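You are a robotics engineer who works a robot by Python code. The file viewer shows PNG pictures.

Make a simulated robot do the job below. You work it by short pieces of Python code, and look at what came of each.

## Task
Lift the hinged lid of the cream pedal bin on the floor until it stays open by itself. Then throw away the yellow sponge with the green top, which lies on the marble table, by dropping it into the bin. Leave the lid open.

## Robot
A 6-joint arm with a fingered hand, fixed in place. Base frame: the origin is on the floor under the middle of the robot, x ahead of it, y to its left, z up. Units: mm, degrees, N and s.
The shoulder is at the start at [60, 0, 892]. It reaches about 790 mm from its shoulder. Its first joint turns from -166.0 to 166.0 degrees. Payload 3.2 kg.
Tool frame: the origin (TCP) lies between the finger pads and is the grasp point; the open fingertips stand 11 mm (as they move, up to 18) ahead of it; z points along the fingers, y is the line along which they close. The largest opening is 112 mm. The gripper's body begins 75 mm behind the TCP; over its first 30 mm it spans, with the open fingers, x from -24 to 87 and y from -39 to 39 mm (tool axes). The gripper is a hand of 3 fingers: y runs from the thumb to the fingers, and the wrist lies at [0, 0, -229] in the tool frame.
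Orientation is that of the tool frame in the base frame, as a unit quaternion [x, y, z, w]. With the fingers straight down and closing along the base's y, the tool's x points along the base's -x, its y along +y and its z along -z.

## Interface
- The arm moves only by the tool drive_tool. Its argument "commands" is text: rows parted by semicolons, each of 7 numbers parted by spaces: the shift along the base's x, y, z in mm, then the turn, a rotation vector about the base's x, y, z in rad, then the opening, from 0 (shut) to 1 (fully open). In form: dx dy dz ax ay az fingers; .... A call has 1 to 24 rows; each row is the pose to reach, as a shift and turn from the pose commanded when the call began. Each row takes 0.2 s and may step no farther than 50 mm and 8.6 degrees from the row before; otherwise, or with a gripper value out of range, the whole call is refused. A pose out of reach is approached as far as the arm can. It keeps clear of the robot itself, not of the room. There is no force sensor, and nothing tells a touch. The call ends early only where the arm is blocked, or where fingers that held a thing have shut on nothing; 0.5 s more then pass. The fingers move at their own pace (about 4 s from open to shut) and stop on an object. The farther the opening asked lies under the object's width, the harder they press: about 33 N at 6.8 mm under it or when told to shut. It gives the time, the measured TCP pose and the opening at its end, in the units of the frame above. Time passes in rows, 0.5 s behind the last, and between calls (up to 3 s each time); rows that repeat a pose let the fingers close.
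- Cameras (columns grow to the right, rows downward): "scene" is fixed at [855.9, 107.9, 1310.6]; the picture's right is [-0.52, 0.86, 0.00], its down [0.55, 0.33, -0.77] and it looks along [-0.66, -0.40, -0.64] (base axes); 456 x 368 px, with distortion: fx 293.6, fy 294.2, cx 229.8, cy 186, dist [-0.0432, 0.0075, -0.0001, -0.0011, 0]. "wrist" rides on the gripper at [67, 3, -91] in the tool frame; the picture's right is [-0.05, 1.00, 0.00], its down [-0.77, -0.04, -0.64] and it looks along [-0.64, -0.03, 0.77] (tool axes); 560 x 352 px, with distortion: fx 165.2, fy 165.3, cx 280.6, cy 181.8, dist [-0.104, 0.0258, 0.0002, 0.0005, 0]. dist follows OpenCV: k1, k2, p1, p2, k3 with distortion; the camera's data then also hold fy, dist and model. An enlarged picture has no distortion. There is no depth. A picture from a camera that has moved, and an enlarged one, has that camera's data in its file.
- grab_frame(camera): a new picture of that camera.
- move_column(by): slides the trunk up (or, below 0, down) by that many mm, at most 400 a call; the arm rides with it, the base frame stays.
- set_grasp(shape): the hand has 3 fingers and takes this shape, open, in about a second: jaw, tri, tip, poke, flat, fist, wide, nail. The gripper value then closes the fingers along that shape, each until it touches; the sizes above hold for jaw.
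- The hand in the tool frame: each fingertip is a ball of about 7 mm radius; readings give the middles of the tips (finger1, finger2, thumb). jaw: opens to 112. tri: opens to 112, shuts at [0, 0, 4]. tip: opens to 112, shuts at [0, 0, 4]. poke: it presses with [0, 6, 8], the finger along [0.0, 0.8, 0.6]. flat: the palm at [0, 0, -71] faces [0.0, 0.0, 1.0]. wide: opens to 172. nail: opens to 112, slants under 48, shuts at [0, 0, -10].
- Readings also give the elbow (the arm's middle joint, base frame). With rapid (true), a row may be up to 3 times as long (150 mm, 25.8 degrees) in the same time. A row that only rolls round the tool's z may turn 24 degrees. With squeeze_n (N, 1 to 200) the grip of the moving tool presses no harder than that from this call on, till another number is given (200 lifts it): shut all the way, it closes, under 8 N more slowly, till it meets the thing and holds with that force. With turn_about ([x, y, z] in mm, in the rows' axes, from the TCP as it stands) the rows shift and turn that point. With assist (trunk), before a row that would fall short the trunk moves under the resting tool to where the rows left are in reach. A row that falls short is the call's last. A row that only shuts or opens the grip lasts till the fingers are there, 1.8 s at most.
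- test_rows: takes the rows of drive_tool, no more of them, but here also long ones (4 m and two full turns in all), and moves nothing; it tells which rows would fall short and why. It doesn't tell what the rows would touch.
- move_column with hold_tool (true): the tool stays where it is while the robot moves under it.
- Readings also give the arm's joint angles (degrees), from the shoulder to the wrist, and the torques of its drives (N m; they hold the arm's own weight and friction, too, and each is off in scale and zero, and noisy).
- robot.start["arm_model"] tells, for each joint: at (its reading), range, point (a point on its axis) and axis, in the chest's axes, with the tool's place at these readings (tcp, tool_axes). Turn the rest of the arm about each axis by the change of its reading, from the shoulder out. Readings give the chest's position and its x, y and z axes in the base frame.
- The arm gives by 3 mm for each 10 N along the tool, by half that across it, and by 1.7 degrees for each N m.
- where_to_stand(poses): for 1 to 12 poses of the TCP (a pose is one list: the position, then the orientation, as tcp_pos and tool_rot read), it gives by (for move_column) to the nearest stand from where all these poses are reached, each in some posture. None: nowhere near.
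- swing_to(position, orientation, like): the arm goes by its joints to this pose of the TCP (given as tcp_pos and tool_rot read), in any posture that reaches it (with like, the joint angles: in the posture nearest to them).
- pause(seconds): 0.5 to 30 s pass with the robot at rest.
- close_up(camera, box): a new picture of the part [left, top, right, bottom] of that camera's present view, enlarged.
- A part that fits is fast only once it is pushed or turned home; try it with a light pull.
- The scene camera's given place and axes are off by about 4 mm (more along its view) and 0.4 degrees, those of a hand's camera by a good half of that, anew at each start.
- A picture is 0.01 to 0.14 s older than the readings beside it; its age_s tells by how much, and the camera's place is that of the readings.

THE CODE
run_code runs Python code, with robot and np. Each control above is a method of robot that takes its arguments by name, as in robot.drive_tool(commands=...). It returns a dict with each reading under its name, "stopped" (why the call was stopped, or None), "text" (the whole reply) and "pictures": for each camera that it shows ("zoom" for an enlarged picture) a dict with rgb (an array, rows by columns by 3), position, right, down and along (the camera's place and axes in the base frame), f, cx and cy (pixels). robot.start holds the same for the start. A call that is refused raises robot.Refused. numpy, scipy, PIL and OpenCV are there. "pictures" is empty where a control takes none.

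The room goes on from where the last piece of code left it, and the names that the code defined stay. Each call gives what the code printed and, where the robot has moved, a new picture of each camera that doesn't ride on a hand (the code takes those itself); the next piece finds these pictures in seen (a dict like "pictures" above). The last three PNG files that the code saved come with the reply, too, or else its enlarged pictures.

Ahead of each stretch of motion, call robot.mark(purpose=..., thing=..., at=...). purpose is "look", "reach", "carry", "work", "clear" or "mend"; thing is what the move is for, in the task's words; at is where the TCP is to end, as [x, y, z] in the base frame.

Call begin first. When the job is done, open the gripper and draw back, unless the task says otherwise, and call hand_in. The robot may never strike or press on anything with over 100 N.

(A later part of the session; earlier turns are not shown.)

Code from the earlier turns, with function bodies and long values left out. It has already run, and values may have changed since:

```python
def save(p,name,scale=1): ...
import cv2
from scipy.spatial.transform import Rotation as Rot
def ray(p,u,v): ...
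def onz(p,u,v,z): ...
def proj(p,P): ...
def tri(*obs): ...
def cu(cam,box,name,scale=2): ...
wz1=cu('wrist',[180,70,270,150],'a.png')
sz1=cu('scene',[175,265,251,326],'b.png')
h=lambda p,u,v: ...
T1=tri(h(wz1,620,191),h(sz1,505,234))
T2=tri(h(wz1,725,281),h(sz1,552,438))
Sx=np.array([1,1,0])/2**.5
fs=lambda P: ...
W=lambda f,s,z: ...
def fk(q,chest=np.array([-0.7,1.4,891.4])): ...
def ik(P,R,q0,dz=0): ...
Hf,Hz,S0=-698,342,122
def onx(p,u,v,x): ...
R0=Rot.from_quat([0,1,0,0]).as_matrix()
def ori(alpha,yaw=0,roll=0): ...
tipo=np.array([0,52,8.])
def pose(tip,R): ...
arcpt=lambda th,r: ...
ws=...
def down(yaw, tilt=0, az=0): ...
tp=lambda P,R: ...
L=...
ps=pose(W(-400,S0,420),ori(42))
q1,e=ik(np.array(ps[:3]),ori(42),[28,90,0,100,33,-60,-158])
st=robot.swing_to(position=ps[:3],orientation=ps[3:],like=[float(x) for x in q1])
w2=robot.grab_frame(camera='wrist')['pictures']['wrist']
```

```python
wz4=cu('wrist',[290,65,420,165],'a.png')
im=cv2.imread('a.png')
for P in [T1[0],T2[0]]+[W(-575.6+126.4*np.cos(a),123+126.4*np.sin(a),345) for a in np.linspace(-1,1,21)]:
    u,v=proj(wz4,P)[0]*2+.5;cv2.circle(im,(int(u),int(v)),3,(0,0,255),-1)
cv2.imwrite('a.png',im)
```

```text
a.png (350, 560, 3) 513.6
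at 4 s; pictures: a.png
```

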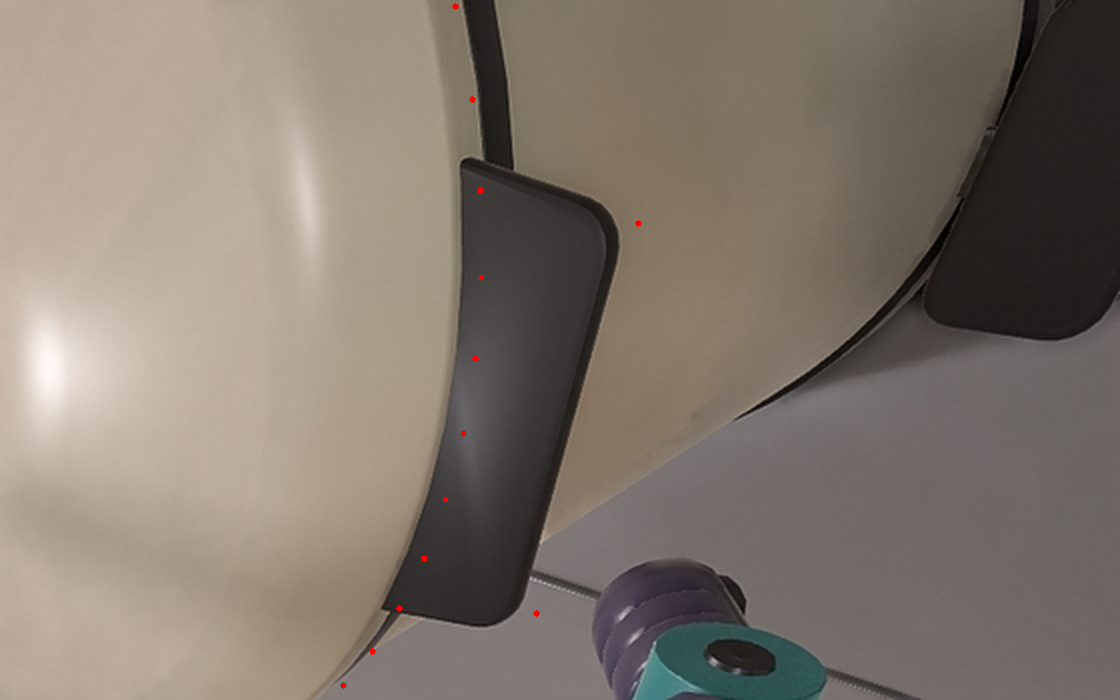

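```python
for o in [(h(wz1,620,191),h(sz1,505,234),h(wz4,625,206)),(h(wz1,725,281),h(sz1,552,438),h(wz4,515,632)),(h(wz1,587,224),h(sz1,422,239),h(wz4,463,160)),(h(wz1,708,325),h(sz1,471,472),h(wz4,385,607))]:
    X,e=tri(*o);X2,e2=tri(o[0],o[2]);X3,e3=tri(o[1],o[2]);print(fs(X),e,fs(X2),fs(X3))
for z in (340,343,346): print(z,[fs(onz(*h(wz4,u,v),z)) for u,v in[(625,206),(515,632),(447,420),(463,160),(385,607)]])
from scipy.spatial.transform import Slerp
from scipy.interpolate import PchipInterpolator
cmdP=np.array(ps[:3]);cmdR=ori(42)
def rows(seq):
    return '; '.join(' '.join(f'{x:.4f}' for x in [*(P-cmdP),*Rot.from_matrix(R@cmdR.T).as_rotvec(),g]) for P,R,g in seq)
def steps(seq):
    p,r=cmdP,cmdR;o=[]
    for P,R,g in seq: o.append((round(np.linalg.norm(P-p)),round(np.degrees(Rot.from_matrix(R@r.T).magnitude()),1).item()));p,r=P,R
    return o
def go(seq,**k):
    global cmdP,cmdR,st
    st=robot.drive_tool(commands=rows(seq),**k);print(st['text'])
    if st['stopped']: cmdP=np.array(st['tcp_pos']);cmdR=Rot.from_quat(st['tool_rot']).as_matrix()
    else: cmdP,cmdR=seq[-1][0].copy(),seq[-1][1].copy()
    print('aim',seq[-1][0],'tips',tips())
def tips():
    R=Rot.from_quat(st['tool_rot']).as_matrix();return [fs(np.array(st['tcp_pos'])+R@np.array(t)) for t in st['fingertips']]
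def hk(f,z,al,yw=0,rl=0,g=.8):
    R=ori(al,yw,rl);return (W(f,S0,z)-R@tipo,R,g)
S0=121
seqA=[hk(-400,402,41.5),hk(-401,376,40.5),hk(-403,350,39.5),hk(-407,330,38.5),hk(-415,317,37.5),hk(-426,312,37),hk(-436,311,37),hk(-441,311,37)]
print(steps(seqA));print(robot.test_rows(commands=rows(seqA))['text'])
```

```text
[-430.9   87.3  342.6] [1.8, 0.5, 2.2] [-432.6   87.4  338.4] [-431.5   86.7  343. ]
[-430.1  156.   343. ] [2.1, 0.9, 1.4] [-428.3  154.8  347.2] [-431.1  156.9  343.7]
[-456.4   83.   344.6] [1.7, 1.1, 2.7] [-455.4   82.6  347.9] [-457.2   82.8  345. ]
[-456.   161.1  344.2] [2.4, 0.7, 2.2] [-454.5  159.9  347.5] [-457.2  161.6  344.9]
340 [array([-433.9,   86.6,  340. ]), array([-432.6,  159. ,  340. ]), array([-455.4,  123.3,  340. ]), array([-461.7,   82.6,  340. ]), array([-460.9,  164.2,  340. ])]
343 [array([-432.7,   86. ,  343. ]), array([-431.4,  157.2,  343. ]), array([-453.8,  122.2,  343. ]), array([-460. ,   82.1,  343. ]), array([-459.2,  162.4,  343. ])]
346 [array([-431.4,   85.5,  346. ]), array([-430.2,  155.5,  346. ]), array([-452.2,  121. ,  346. ]), array([-458.3,   81.6,  346. ]), array([-457.6,  160.6,  346. ])]
[(18, 0.5), (26, 1.0), (26, 1.0), (20, 1.0), (14, 1.0), (12, 0.5), (10, 0.0), (5, 0.0)]
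every row is in reach
fingertips at the last pose, as now bent (base frame): [[383.0, -226.0, 305.0], [398.0, -212.0, 305.0], [445.0, -273.0, 406.0]]
at 4 s; pictures: scene
```

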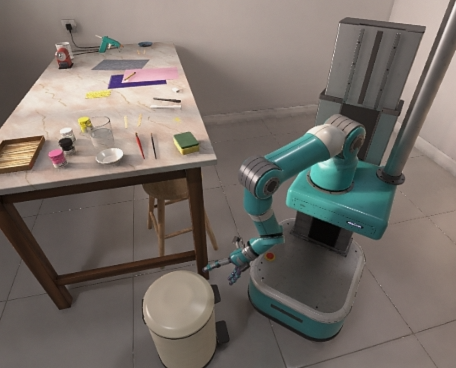

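```python
robot.mark(purpose='reach',thing='hinged lid of the cream pedal bin',at=[float(x) for x in seqA[-1][0]])
go(seqA)
w3=robot.grab_frame(camera='wrist')['pictures']['wrist'];save(w3,'w.png',2)
wz5=cu('wrist',[290,60,450,220],'a.png')
sz5=cu('scene',[185,255,261,316],'b.png')
```

```text
clock: 5.8
tcp_pos: [415.6, -243.7, 356.7]
tool_rot: [-0.344, 0.827, -0.412, 0.169]
grip_width: 88.0
shape: jaw
fingertips: [[9.9, 52.2, 4.2], [-9.0, 51.1, 5.8], [-0.5, -52.7, 3.6]]
joint angles: [26.8, 110.3, 0.0, 79.8, 37.0, -73.7, -156.1]
joint torques: [-0.02, -10.68, -0.1, -0.24, -0.03, -0.4, -0.01]
elbow: [298.4, -119.6, 758.1]
joints allow a turn about the tool's z of: [320.0, -10.0]
trunk travel left (down, up): [-375.0, 215.0]
chest position: [-0.7, 1.4, 891.4]
chest axes: [[1.0, 0.0, 0.0], [0.0, 1.0, 0.0], [0.0, 0.0, 1.0]]
aim [ 415.  -243.9  357.3] tips [array([-438. ,  111.4,  312.6]), array([-440. ,  130.4,  312.4]), array([-500.9,  122.2,  396.5])]
a.png (350, 560, 3) 324.9
b.png (373, 456, 3) 1746.5
at 6 s; pictures: scene, w.png, a.png, b.png
```

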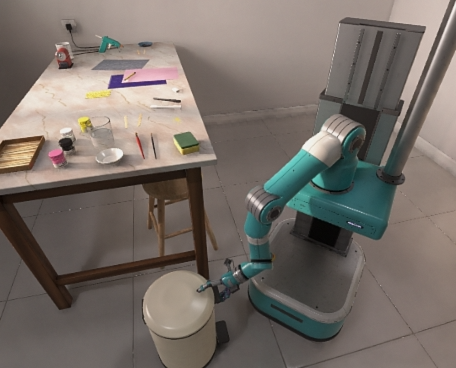

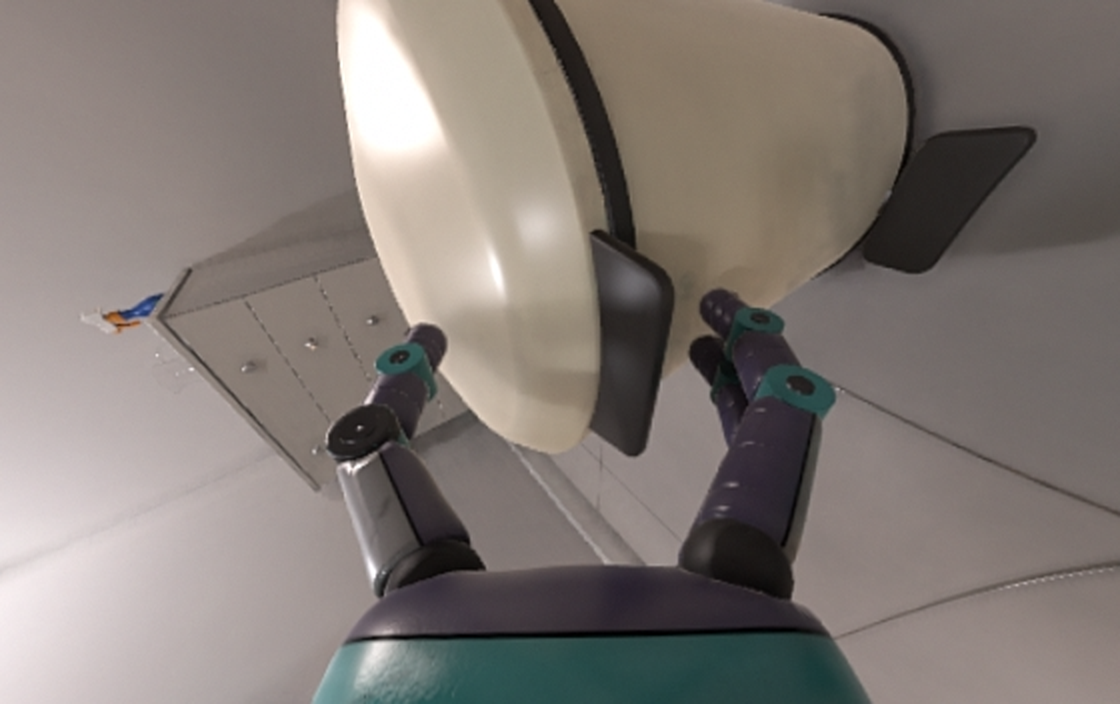

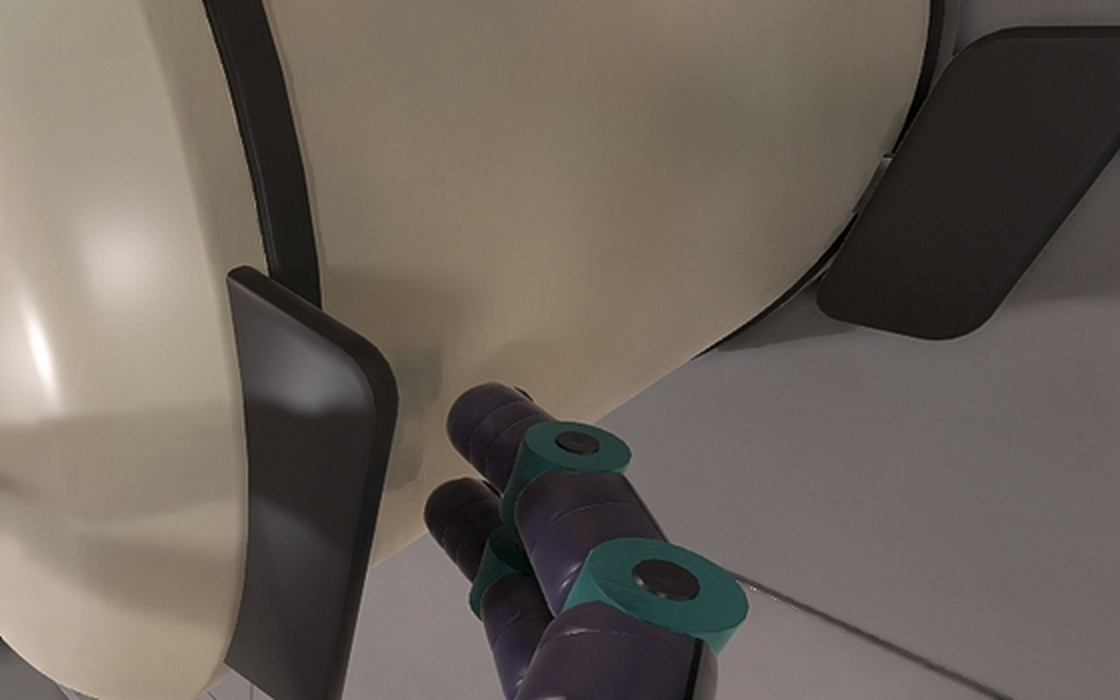

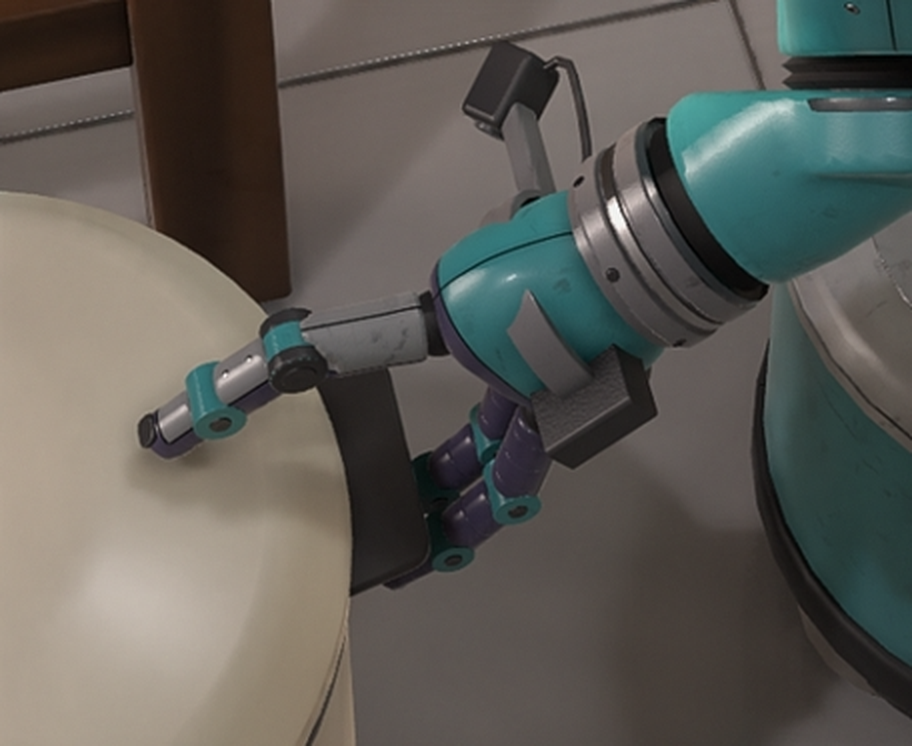

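```python
for o in [(h(wz4,463,160),h(wz5,229,276),h(sz1,422,239)),(h(wz4,385,607),h(wz5,225,662),h(sz1,471,472)),(h(wz4,625,206),h(wz5,404,358),h(sz1,505,234))]:
    X,e=tri(*o);X2,e2=tri(*o[:2]);print(fs(X),e,fs(X2),e2)
def ons(p,u,v,s):
    o,d=ray(p,u,v); return fs(o+d*(s-o@Sx)/(d@Sx))
print('tip',ons(*h(wz5,492,425),111.4),'tab edge',ons(*h(wz5,404,358),87),'band',ons(*h(wz5,322,308),86))
tipo=np.array([0,52,4.5])
kt=[-6,0,15,30,45,60,75,90,100,110]
fal=PchipInterpolator(kt,[37,35.5,32,28,25,22,19,16,14,12]);fyw=PchipInterpolator(kt,[0,0,0,0,1,3,5,7,8,8]);frl=PchipInterpolator(kt,[0,0,0,0,0,1,3,5,6,6]);fr=PchipInterpolator(kt,[258,256,255,254,253,252,251,250,250,250])
def arc(th,dr=0):
    R=ori(float(fal(th)),float(fyw(th)),float(frl(th)));return (arcpt(th,float(fr(th))+dr)-R@tipo,R,.8)
ths=[-5.5,-4,-2,0.5,4,8,13,18,24,30,36,42,48,54,60,65,69,72]
seqB=[arc(t) for t in ths]
print(steps(seqB));print(robot.test_rows(commands=rows(seqB+[arc(t) for t in(80,86,92,98,102)]))['text'])
q=np.array(st['joint angles'])
for t in (0,30,60,75,90,100): q,e=ik(*arc(t)[:2],q);print(t,q,round(e,1))
```

```text
[-457.4   83.3  347.6] [1.9, 1.9, 2.7] [-454.1   80.8  353.2] [0.3, 0.3]
[-457.1  162.1  347.8] [2.2, 1.9, 1.6] [-453.7  156.3  353. ] [0.0, 0.0]
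[-431.6   87.1  344.4] [1.4, 0.9, 1.6] [-430.    85.2  348.9] [0.3, 0.3]
tip [-436.1  111.4  309.6] tab edge [-431.7   87.   345.7] band [-447.1   86.   342.8]
[(5, 0.1), (7, 0.4), (9, 0.5), (11, 0.6), (16, 0.8), (18, 0.9), (23, 1.2), (22, 1.3), (27, 1.7), (27, 1.5), (26, 1.3), (26, 1.3), (26, 1.3), (26, 1.4), (26, 1.5), (21, 1.2), (17, 1.0), (13, 0.8)]
every row is in reach
fingertips at the last pose, as now bent (base frame): [[610.0, -453.0, 585.0], [623.0, -437.0, 588.0], [628.0, -468.0, 687.0]]
0 [  27.1  105.     0.    87.4   38.1  -78.5 -153.7] 0.0
30 [  28.    84.5    0.   109.5   42.   -89.9 -149.3] 0.0
60 [  33.7   71.3    0.   105.1   29.9  -76.  -158.2] 0.0
75 [  36.6   71.7    0.    92.8   21.6  -65.1 -160.4] 0.0
90 [  38.9   78.2    0.    73.    12.7  -52.7 -160.5] 0.0
100 [  40.    87.1    0.    52.8    5.9  -41.7 -159.9] 0.0
at 6 s; pictures: scene
```

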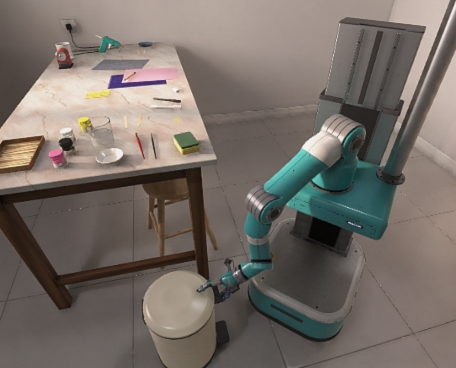

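```python
fr=PchipInterpolator(kt,[258.5,257,254,253,253,252,251,250,250,250])
seqB=[arc(t) for t in ths]
robot.mark(purpose='work',thing='hinged lid of the cream pedal bin',at=[float(x) for x in seqB[-1][0]])
go(seqB)
w4=robot.grab_frame(camera='wrist')['pictures']['wrist'];save(w4,'w.png',2)
sz6=cu('scene',[80,210,270,368],'b.png')
```

```text
clock: 9.8
tcp_pos: [533.1, -365.1, 632.2]
tool_rot: [-0.327, 0.749, -0.518, 0.253]
grip_width: 90.2
shape: jaw
fingertips: [[10.2, 50.8, 5.0], [-9.0, 51.1, 5.8], [-0.4, -51.8, 3.3]]
joint angles: [36.1, 71.2, 0.0, 96.0, 23.3, -67.6, -160.1]
joint torques: [0.28, -12.71, 0.11, -2.66, -0.07, -0.62, 0.0]
elbow: [295.0, -169.4, 954.6]
joints allow a turn about the tool's z of: [330.0, -10.0]
trunk travel left (down, up): [-375.0, 215.0]
chest position: [-0.7, 1.5, 891.4]
chest axes: [[1.0, 0.0001, 0.0], [-0.0001, 1.0, -0.0001], [0.0, 0.0001, 1.0]]
aim [ 532.8 -363.4  631.4] tips [array([-623.3,  109.8,  582.3]), array([-622.7,  129. ,  582.5]), array([-655.7,  118.6,  679.9])]
b.png (373, 456, 3) 674.0
at 10 s; pictures: scene, w.png, b.png
```

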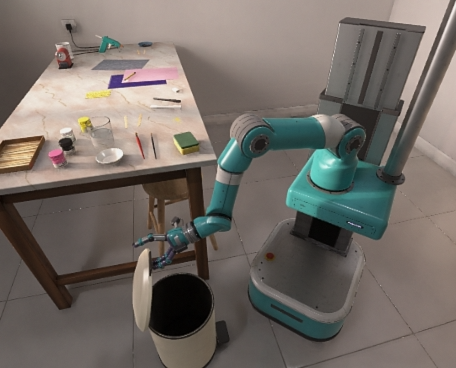

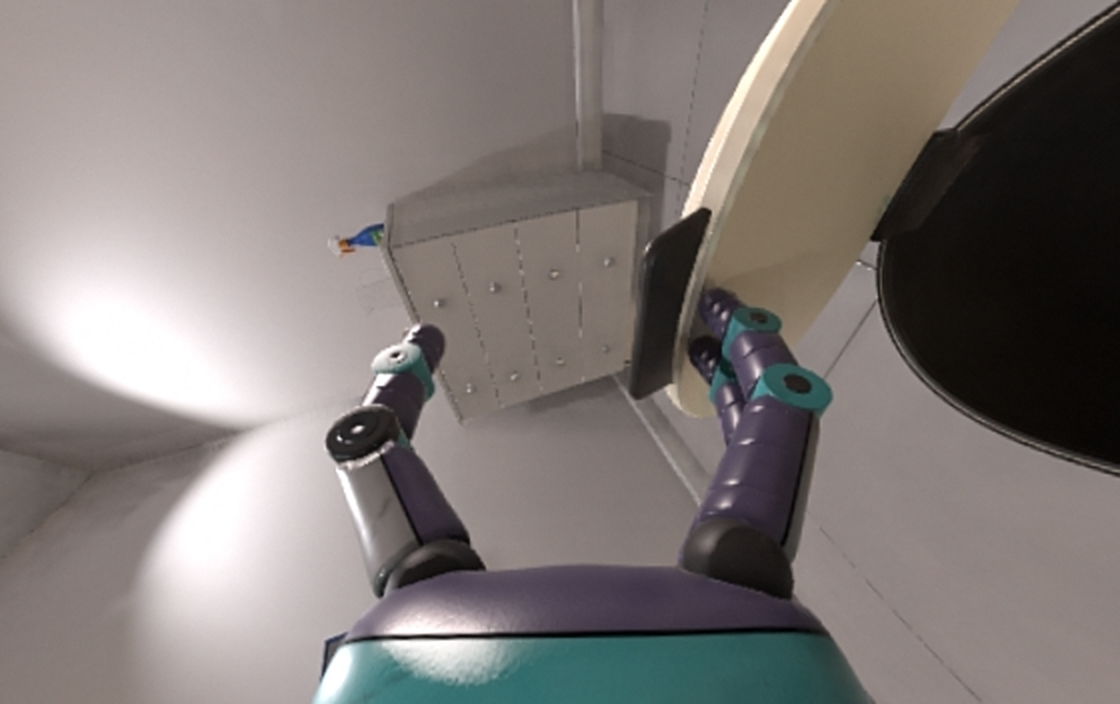

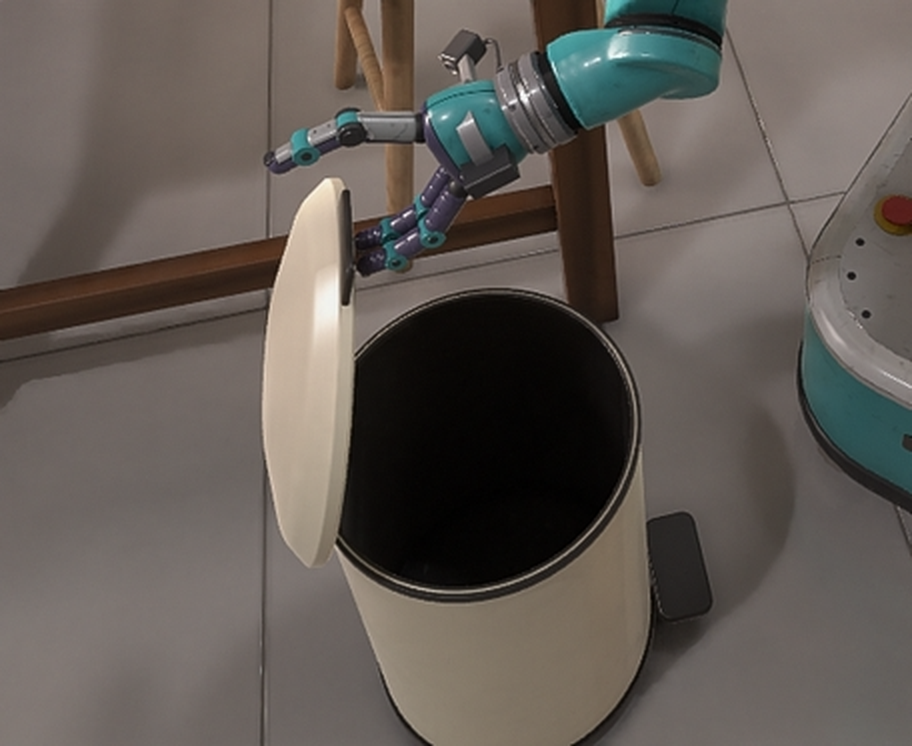

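```python
seqC=[arc(t) for t in (74,77,80,83,85.5,88,90,91.5,92.5)]
robot.mark(purpose='work',thing='hinged lid of the cream pedal bin',at=[float(x) for x in seqC[-1][0]])
go(seqC)
w5=robot.grab_frame(camera='wrist')['pictures']['wrist'];save(w5,'w.png',2)
sz7=cu('scene',[60,210,250,368],'b.png')
```

```text
clock: 11.9
tcp_pos: [589.7, -425.5, 642.4]
tool_rot: [-0.316, 0.731, -0.53, 0.291]
grip_width: 89.6
shape: jaw
fingertips: [[10.1, 51.9, 3.1], [-9.0, 51.1, 5.8], [-0.4, -51.8, 3.3]]
joint angles: [39.2, 79.6, 0.0, 69.7, 11.5, -50.9, -160.3]
joint torques: [0.13, -15.3, 0.13, -3.47, 0.03, -0.59, -0.09]
elbow: [291.6, -189.6, 912.6]
joints allow a turn about the tool's z of: [330.0, -10.0]
trunk travel left (down, up): [-375.0, 215.0]
chest position: [-0.8, 1.4, 891.4]
chest axes: [[1.0, 0.0, 0.0001], [0.0, 1.0, 0.0], [-0.0001, 0.0, 1.0]]
aim [ 591.4 -425.3  642.9] tips [array([-707.4,  109.6,  590.9]), array([-708.3,  128.8,  592.7]), array([-735.3,  113.8,  691.2])]
b.png (373, 456, 3) 671.9
at 12 s; pictures: scene, w.png, b.png
```

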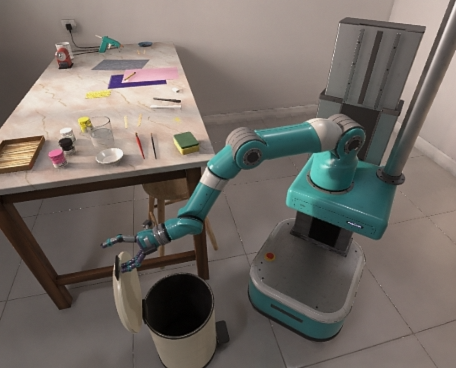

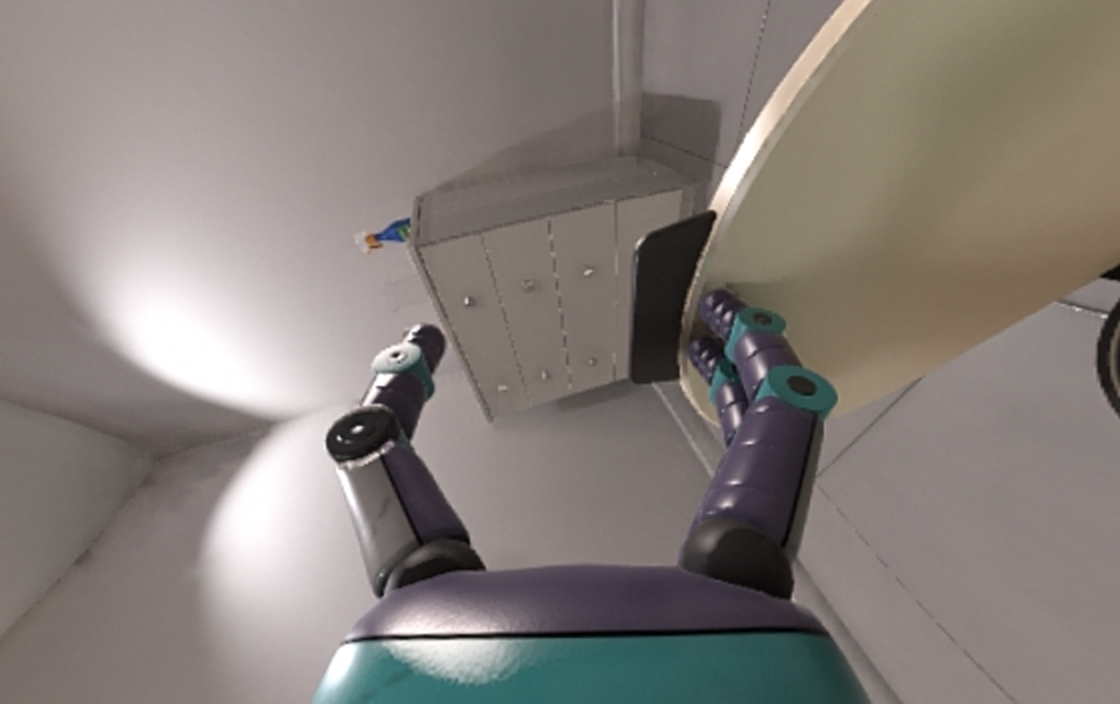

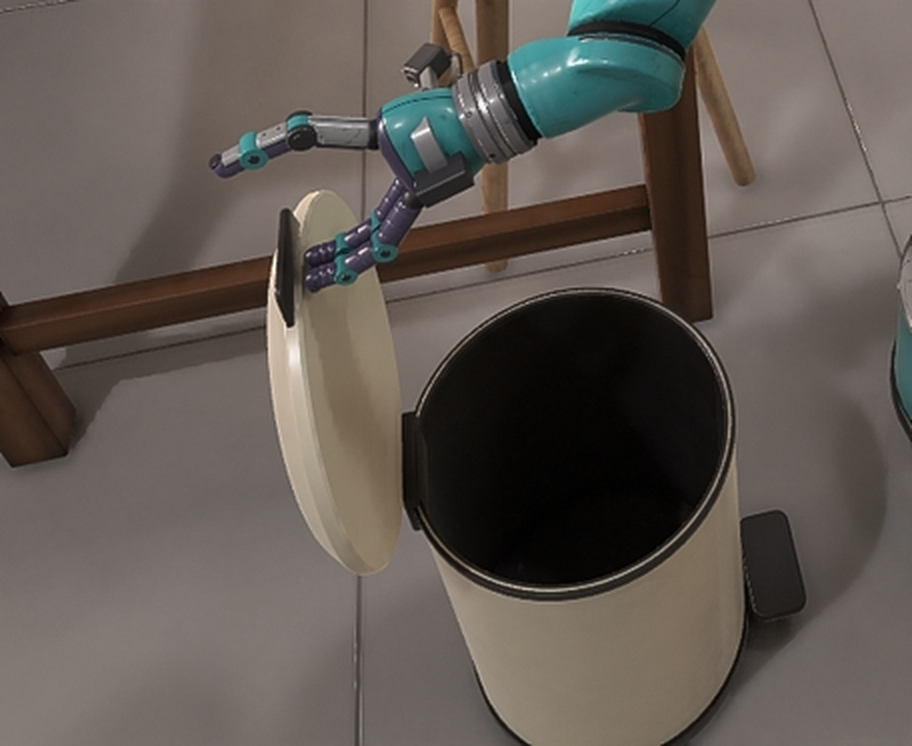

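```python
w6=robot.grab_frame(camera='wrist')['pictures']['wrist'];save(w6,'w.png',2)
sz8=cu('scene',[60,210,250,368],'b.png')
wz8=cu('wrist',[290,90,420,210],'a.png')
print(ons(*h(sz7,284,208),87),ons(*h(sz7,279,290),156))
print(ons(*h(sz6,345,190),87))
```

```text
b.png (373, 456, 3) 671.9
a.png (350, 560, 3) 441.6
[-725.4   87.   609. ] [-722.7  156.   618.1]
[-630.1   87.   598.3]
at 12 s; pictures: w.png, b.png, a.png
```

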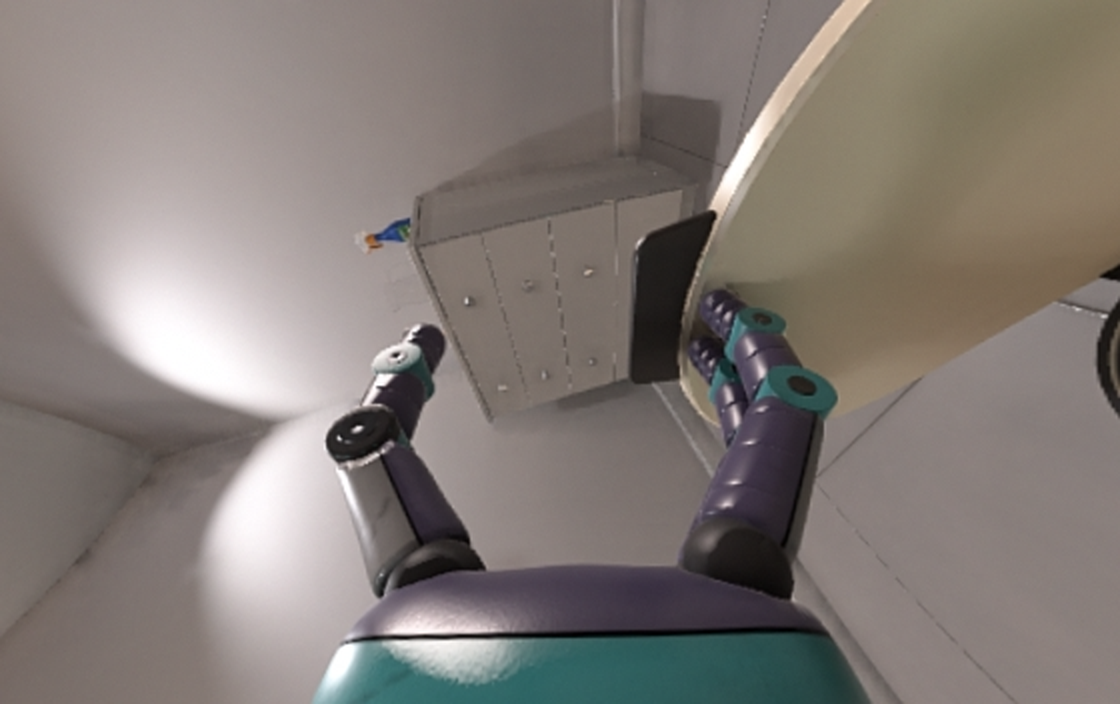

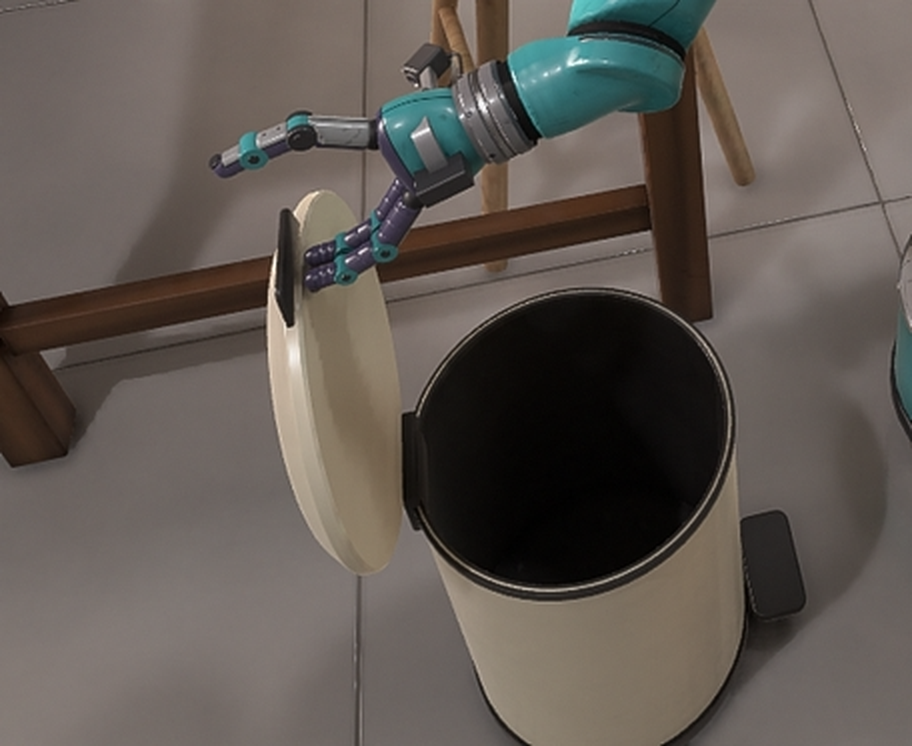

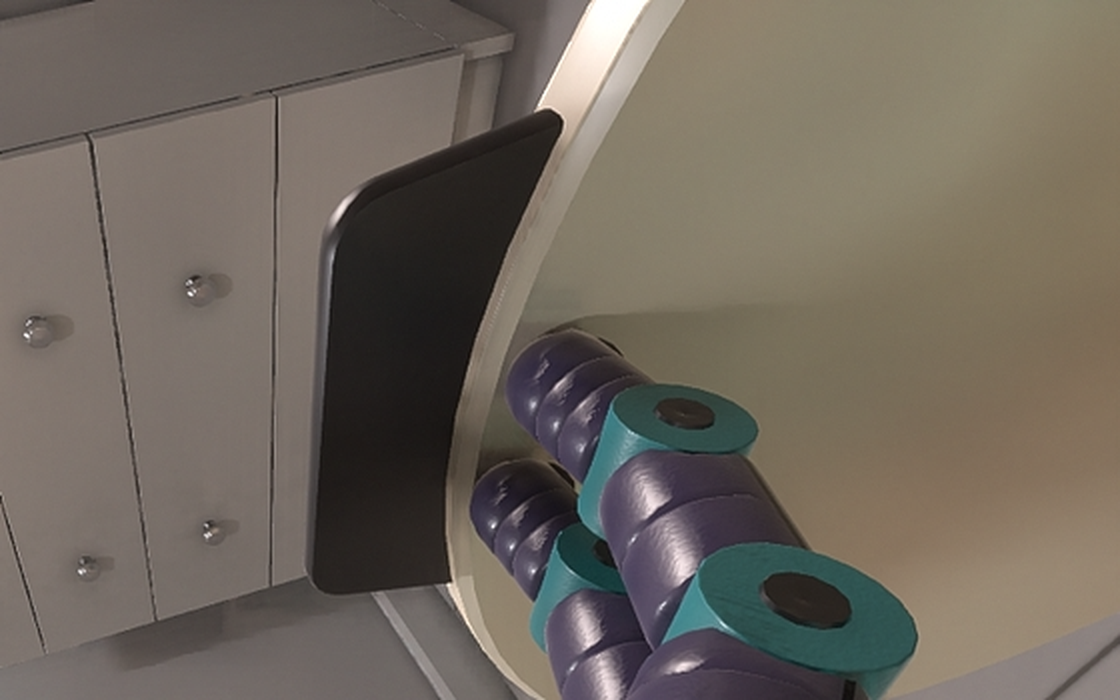

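```python
seqD=[arc(t) for t in (93.5,95,96.5,97.5)]
robot.mark(purpose='work',thing='hinged lid of the cream pedal bin',at=[float(x) for x in seqD[-1][0]])
go(seqD)
w7=robot.grab_frame(camera='wrist')['pictures']['wrist'];save(w7,'w.png',2)
sz9=cu('scene',[60,210,250,368],'b.png')
wz9=cu('wrist',[290,90,420,210],'a.png')
```

```text
clock: 13.1
tcp_pos: [604.9, -439.3, 641.4]
tool_rot: [-0.314, 0.729, -0.531, 0.296]
grip_width: 90.7
shape: jaw
fingertips: [[10.0, 52.1, 4.0], [-9.0, 51.1, 5.8], [-0.4, -51.8, 3.3]]
joint angles: [39.6, 83.6, 0.0, 60.3, 8.4, -45.2, -160.3]
joint torques: [0.35, -15.7, 0.14, -4.6, 0.02, -0.8, -0.05]
elbow: [289.9, -187.7, 887.9]
joints allow a turn about the tool's z of: [330.0, -10.0]
trunk travel left (down, up): [-375.0, 215.0]
chest position: [-1.1, 1.6, 891.4]
chest axes: [[1.0, 0.0001, 0.0004], [-0.0001, 1.0, -0.0003], [-0.0004, 0.0003, 1.0]]
aim [ 605.8 -440.5  641.1] tips [array([-729.1,  111.2,  589.3]), array([-729.2,  130.2,  591.7]), array([-755.5,  114.4,  690.3])]
b.png (373, 456, 3) 671.9
a.png (350, 560, 3) 441.6
at 13 s; pictures: scene, w.png, b.png, a.png
```

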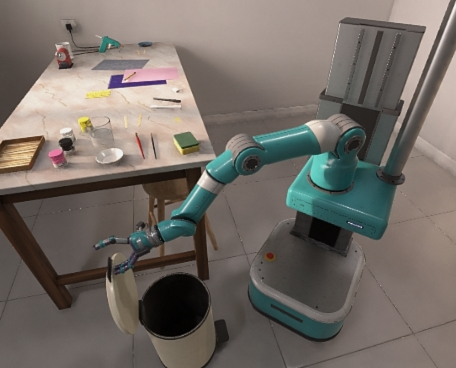

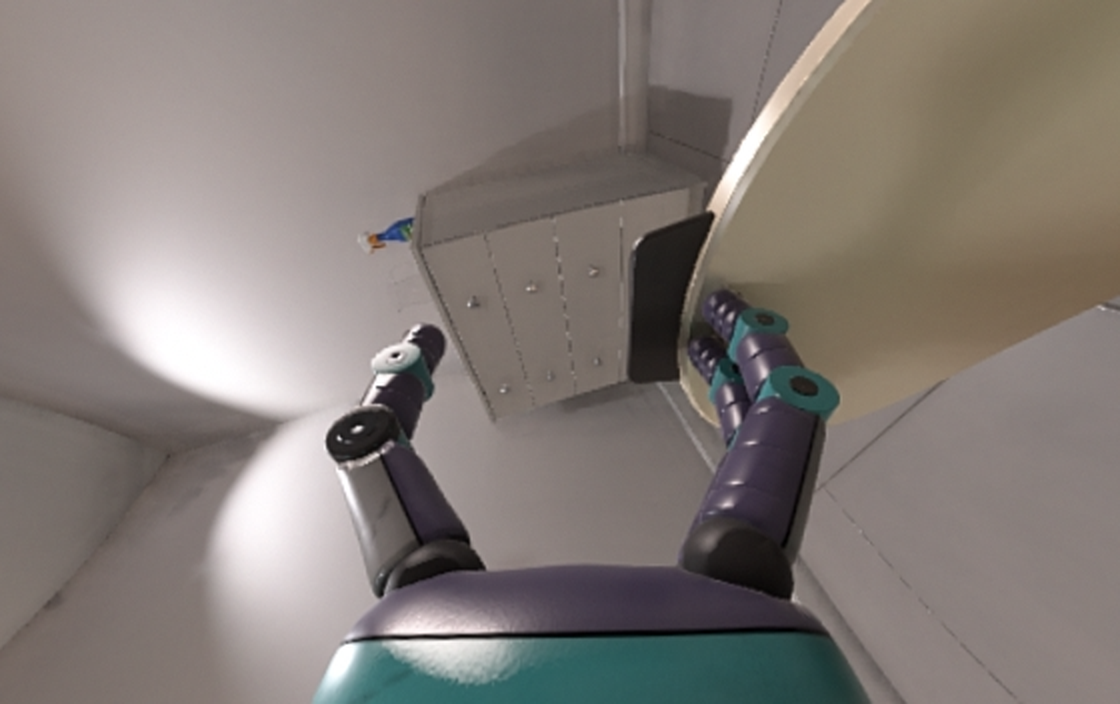

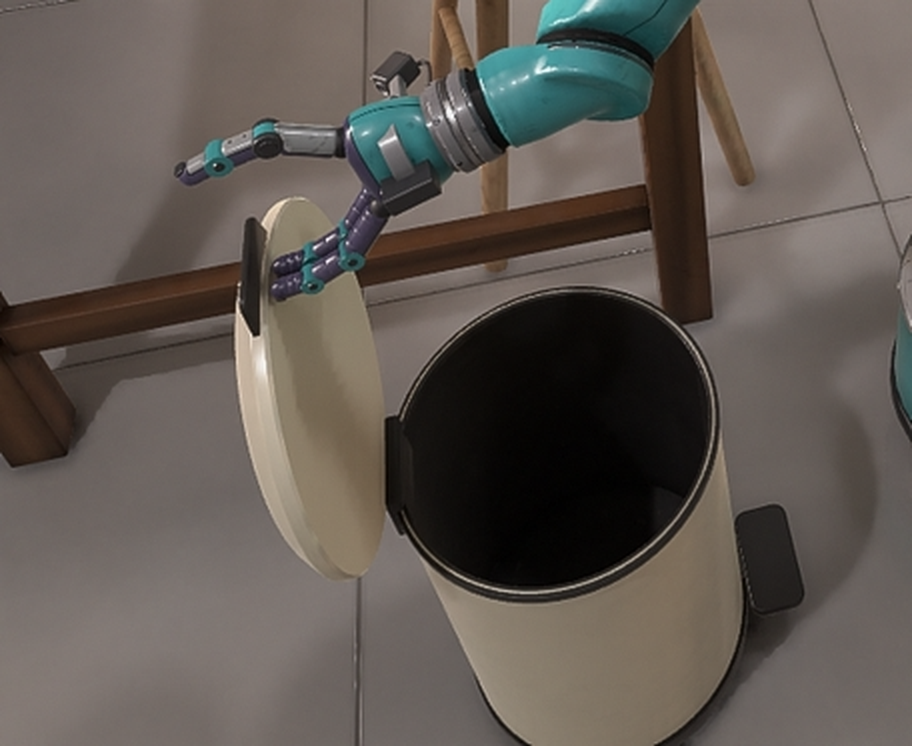

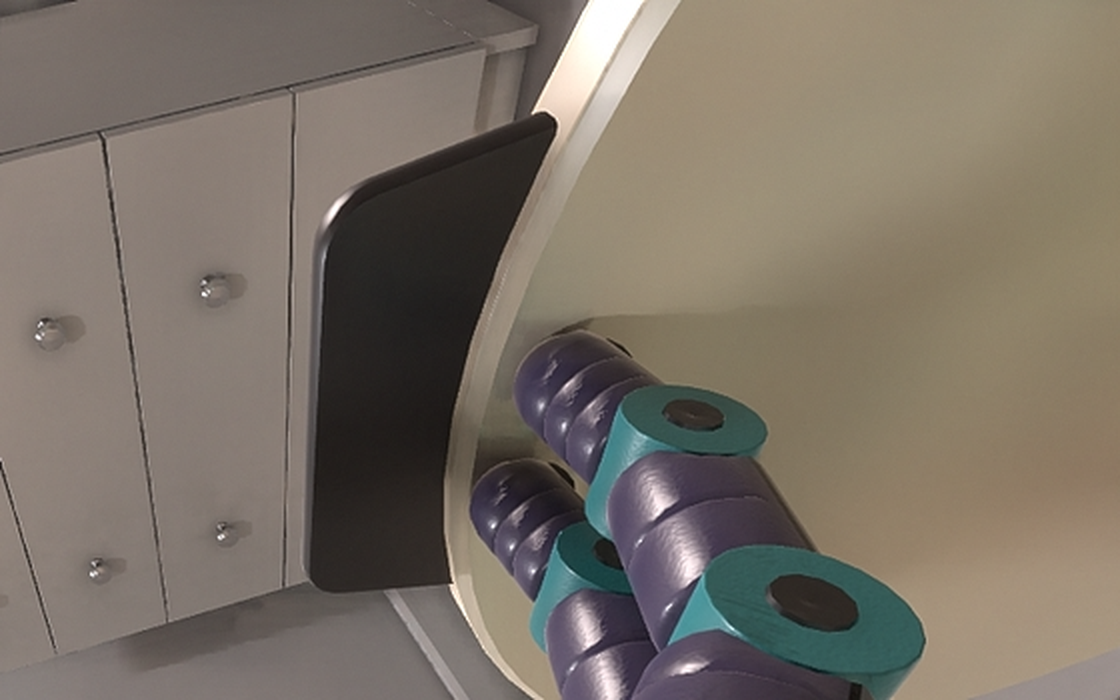

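```python
seqE=[arc(t) for t in (97,96.2,95.4,94.6,93.8,93.1,92.4,91.5,90,87.5,85)]
robot.mark(purpose='clear',thing='hinged lid of the cream pedal bin',at=[float(x) for x in seqE[-1][0]])
go(seqE)
w8=robot.grab_frame(camera='wrist')['pictures']['wrist'];save(w8,'w.png',2)
sz10=cu('scene',[60,210,250,368],'b.png')
```

```text
clock: 15.7
tcp_pos: [567.7, -403.3, 642.3]
tool_rot: [-0.322, 0.737, -0.525, 0.279]
grip_width: 88.7
shape: jaw
fingertips: [[9.8, 50.5, 3.8], [-9.0, 51.1, 5.8], [-0.4, -51.8, 3.3]]
joint angles: [38.5, 75.2, 0.0, 81.3, 15.4, -57.8, -160.1]
joint torques: [0.04, -13.99, -0.02, -3.4, -0.13, -0.45, -0.01]
elbow: [289.6, -183.8, 930.9]
joints allow a turn about the tool's z of: [330.0, -10.0]
trunk travel left (down, up): [-375.0, 215.0]
chest position: [-0.7, 1.4, 891.4]
chest axes: [[1.0, 0.0, 0.0], [0.0, 1.0, 0.0], [0.0, 0.0, 1.0]]
aim [ 569.7 -402.5  642.1] tips [array([-676. ,  109.1,  592.3]), array([-676. ,  128. ,  592.5]), array([-705.2,  114.8,  690.7])]
b.png (373, 456, 3) 671.9
at 16 s; pictures: scene, w.png, b.png
```

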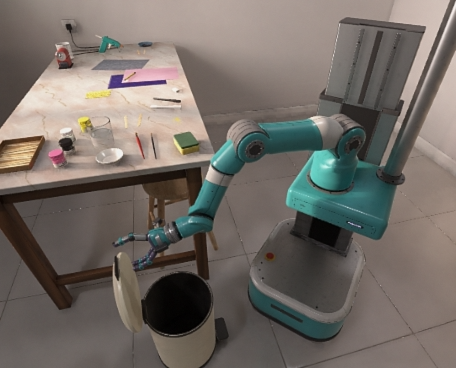

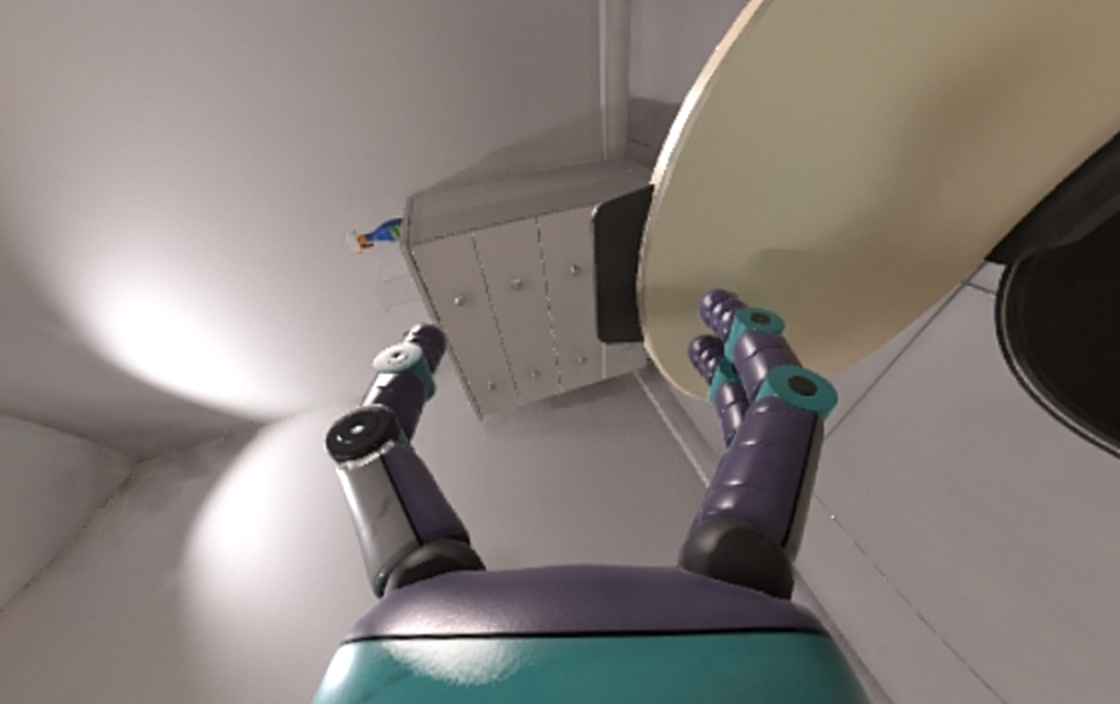

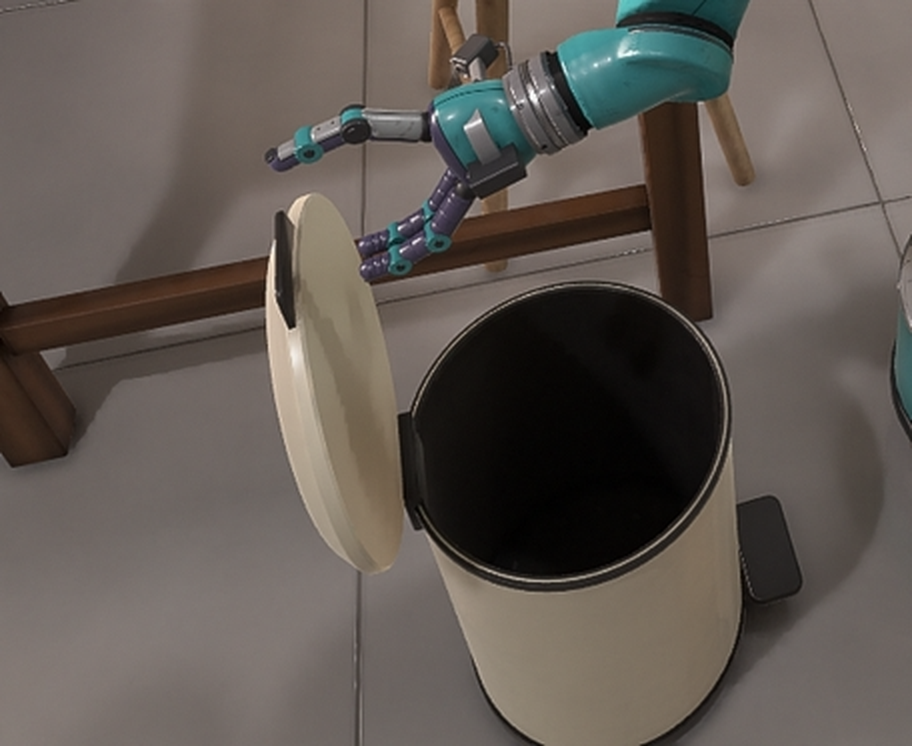

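```python
SP=np.array([172.3,-483.3,752.5])
Rs=down(56-180)
Ppre=SP+[8,8,115]
qpre,e=ik(Ppre,Rs,[77,50,0,40,-25,100,-70]);print(qpre,e)
qg,e=ik(SP+[0,0,20],Rs,qpre);print(qg,e)
HP=np.array([[10,52,12],[-10,52,12],[0,-52,12],[87,20,-75],[87,-20,-75],[95,0,-110],[-50,0,-90],[0,45,-100],[0,-45,-100]])
def tdist(P):
    f,s,z=fs(P);d=np.array([max(f+375,0),max(s+121,0),max(z-752,0)]);return np.linalg.norm(d) if d.any() else -1
def chk(qa,qb):
    pa=fk(qa)[0];pb=fk(qb)[0];d=(pb-pa)/np.linalg.norm(pb-pa)
    for t in np.linspace(0,1,11):
        p,r,pts=fk(qa+(qb-qa)*t)
        arm=[pts[3]+(pts[5]-pts[3])*u for u in np.linspace(0,1,6)]+[p+r@[0,0,-u] for u in (120,170)]
        print('  ',fs(p),'hand',round(min(tdist(p+r@x) for x in HP)),'arm',round(min(map(tdist,arm))),'dev',round(np.linalg.norm(np.cross(p-pa,d))),'low',round(min((p+r@x)[2] for x in HP)))
qn=np.array(st['joint angles'])
chk(qn,qpre)
for P,al in [(W(-650,110,740),22),(W(-640,100,800),22)]:
    qm,e=ik(P,ori(al,6,6),qn);print(qm,e);chk(qm,qpre)
```

```text
[ 75.8  43.7   0.   50.7 -32.4 103.5 -74.1] 1.4365179723984498e-12
[ 76.9  47.8   0.   63.5 -23.2  81.2 -66.1] 3.971958390955155e-13
   [-685.3  116.6  641.2] hand 131 arm 210 dev 0 low 587
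   [-699.2   75.4  645.8] hand 100 arm 186 dev 36 low 593
   [-703.7   33.   653.6] hand 70 arm 155 dev 65 low 605
   [-698.8  -10.   665.1] hand 40 arm 118 dev 87 low 623
   [-684.5  -52.8  681. ] hand 15 arm 82 dev 101 low 646
   [-661.2  -94.   701.4] hand -1 arm 64 dev 107 low 674
   [-629.9 -131.7  726.5] hand -1 arm 82 dev 104 low 705
   [-591.9 -163.6  756.2] hand -1 arm 117 dev 91 low 740
   [-549.6 -188.   790.1] hand 25 arm 155 dev 69 low 777
   [-505.8 -203.2  827.5] hand 62 arm 195 dev 38 low 814
   [-463.6 -208.6  867.5] hand 103 arm 236 dev 0 low 855
[  38.6   52.4    0.   101.4   13.4  -48.7 -161.6] 2.7935076240002015e-13
   [-650.  110.  740.] hand 128 arm 221 dev 0 low 687
   [-660.6   71.9  735. ] hand 98 arm 193 dev 32 low 683
   [-663.6   32.5  733.3] hand 70 arm 163 dev 57 low 686
   [-658.9   -7.9  735.4] hand 43 arm 137 dev 76 low 695
   [-646.5  -48.3  741.8] hand 23 arm 118 dev 88 low 708
   [-626.7  -87.5  752.6] hand 2 arm 113 dev 93 low 726
   [-600.5 -123.8  767.8] hand 10 arm 125 dev 89 low 747
   [-569.  -155.4  787.4] hand 25 arm 149 dev 77 low 772
   [-534.  -180.8  810.9] hand 46 arm 176 dev 58 low 798
   [-498.  -198.7  837.9] hand 73 arm 205 dev 32 low 825
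   [-463.6 -208.6  867.5] hand 103 arm 236 dev 0 low 855
[  39.9   41.8    0.   106.2    9.5  -41.8 -162.4] 4.4554571693411354e-13
   [-640.  100.  800.] hand 138 arm 229 dev 0 low 747
   [-649.2   62.   790.4] hand 109 arm 203 dev 31 low 739
   [-651.1   22.8  783.8] hand 82 arm 179 dev 55 low 736
   [-645.6  -16.9  780.7] hand 60 arm 158 dev 73 low 739
   [-633.   -56.3  781.4] hand 44 arm 145 dev 84 low 747
   [-613.7  -93.9  786.3] hand 36 arm 143 dev 87 low 759
   [-588.7 -128.3  795.2] hand 38 arm 152 dev 83 low 774
   [-559.2 -158.   808.2] hand 42 arm 170 dev 71 low 792
   [-527.1 -181.7  824.8] hand 60 arm 190 dev 52 low 812
   [-494.4 -198.7  844.8] hand 80 arm 212 dev 28 low 832
   [-463.6 -208.6  867.5] hand 103 arm 236 dev 0 low 855
at 16 s; pictures: none, as the robot has not moved
```

```python
def path(keys,n,g=None,ease=(1,1)):
    # smooth path from the commanded pose through key poses, n rows with soft start and end
    Ps=np.array([cmdP]+[k[0] for k in keys]);Rr=Rot.from_matrix(np.array([cmdR]+[k[1] for k in keys]))
    d=np.maximum(np.linalg.norm(np.diff(Ps,axis=0),axis=1),np.degrees((Rr[1:]*Rr[:-1].inv()).magnitude())*5.5);u=np.r_[0,np.cumsum(d)]/d.sum()
    v=np.ones(n)
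    if ease[0]: v[:3]*=[.3,.6,.85]
    if ease[1]: v[-3:]*=[.85,.6,.3]
    t=np.clip(np.cumsum(v)/v.sum(),0,1);u[-1]=1
    fp=PchipInterpolator(u,Ps);fR=Slerp(u,Rr)
    return [(fp(x),fR(x).as_matrix(),g) for x in t]
seqF=path([(W(-660,100,740),ori(19,2,9)),(W(-615,35,865),ori(20,-4,14))],9,.8)
print(steps(seqF));print(robot.test_rows(commands=rows(seqF))['text'])
q=qn
for P,R,g in seqF: q,e=ik(P,R,q);print(fs(P),q,round(e,1),round(min(tdist(P+R@x) for x in HP)))
chk(q,qpre)
```

```text
[(12, 0.8), (24, 1.7), (33, 2.4), (38, 2.8), (38, 2.4), (39, 2.4), (33, 2.0), (24, 1.4), (12, 0.7)]
every row is in reach
fingertips at the last pose, as now bent (base frame): [[452.0, -398.0, 815.0], [469.0, -387.0, 819.0], [463.0, -434.0, 911.0]]
[-684.5  117.3  653.6] [  38.1   72.8    0.    83.3   16.6  -57.1 -160.5] 0.0 133
[-678.5  114.5  676.1] [  37.8   68.1    0.    88.1   18.   -56.6 -160.2] 0.0 132
[-669.7  108.6  707.3] [  37.8   61.5    0.    94.    19.5  -55.2 -160.1] 0.0 129
[-659.2   99.2  742.7] [  38.    54.2    0.    99.7   20.7  -52.5 -160.2] 0.0 123
[-648.2   86.6  776.8] [  38.8   47.4    0.   104.5   21.3  -49.9 -160.6] 0.0 122
[-636.5   70.6  809.9] [  40.1   40.8    0.   108.5   21.2  -46.6 -161. ] 0.0 122
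[-626.2   54.5  837.2] [  41.7   35.2    0.   111.3   20.4  -43.  -161.4] 0.0 124
[-618.8   41.8  855.8] [  43.1   31.5    0.   112.8   19.4  -40.2 -161.6] 0.0 127
[-615.   35.  865.] [  43.9   29.6    0.   113.5   18.7  -38.7 -161.7] 0.0 130
   [-615.   35.  865.] hand 130 arm 225 dev 0 low 811
   [-624.2   11.2  850.6] hand 109 arm 209 dev 25 low 800
   [-627.1  -14.6  838.7] hand 95 arm 194 dev 45 low 793
   [-623.6  -42.4  829.6] hand 87 arm 182 dev 60 low 791
   [-613.5  -71.7  823.8] hand 79 arm 175 dev 69 low 793
   [-597.4 -101.4  821.8] hand 68 arm 174 dev 72 low 798
   [-575.9 -130.3  823.6] hand 63 arm 179 dev 69 low 806
   [-550.1 -156.8  829.4] hand 65 arm 191 dev 59 low 816
   [-521.4 -179.3  838.9] hand 73 arm 204 dev 44 low 825
   [-491.9 -196.8  851.8] hand 86 arm 219 dev 24 low 838
   [-463.6 -208.6  867.5] hand 103 arm 236 dev 0 low 855
at 16 s; pictures: scene
```

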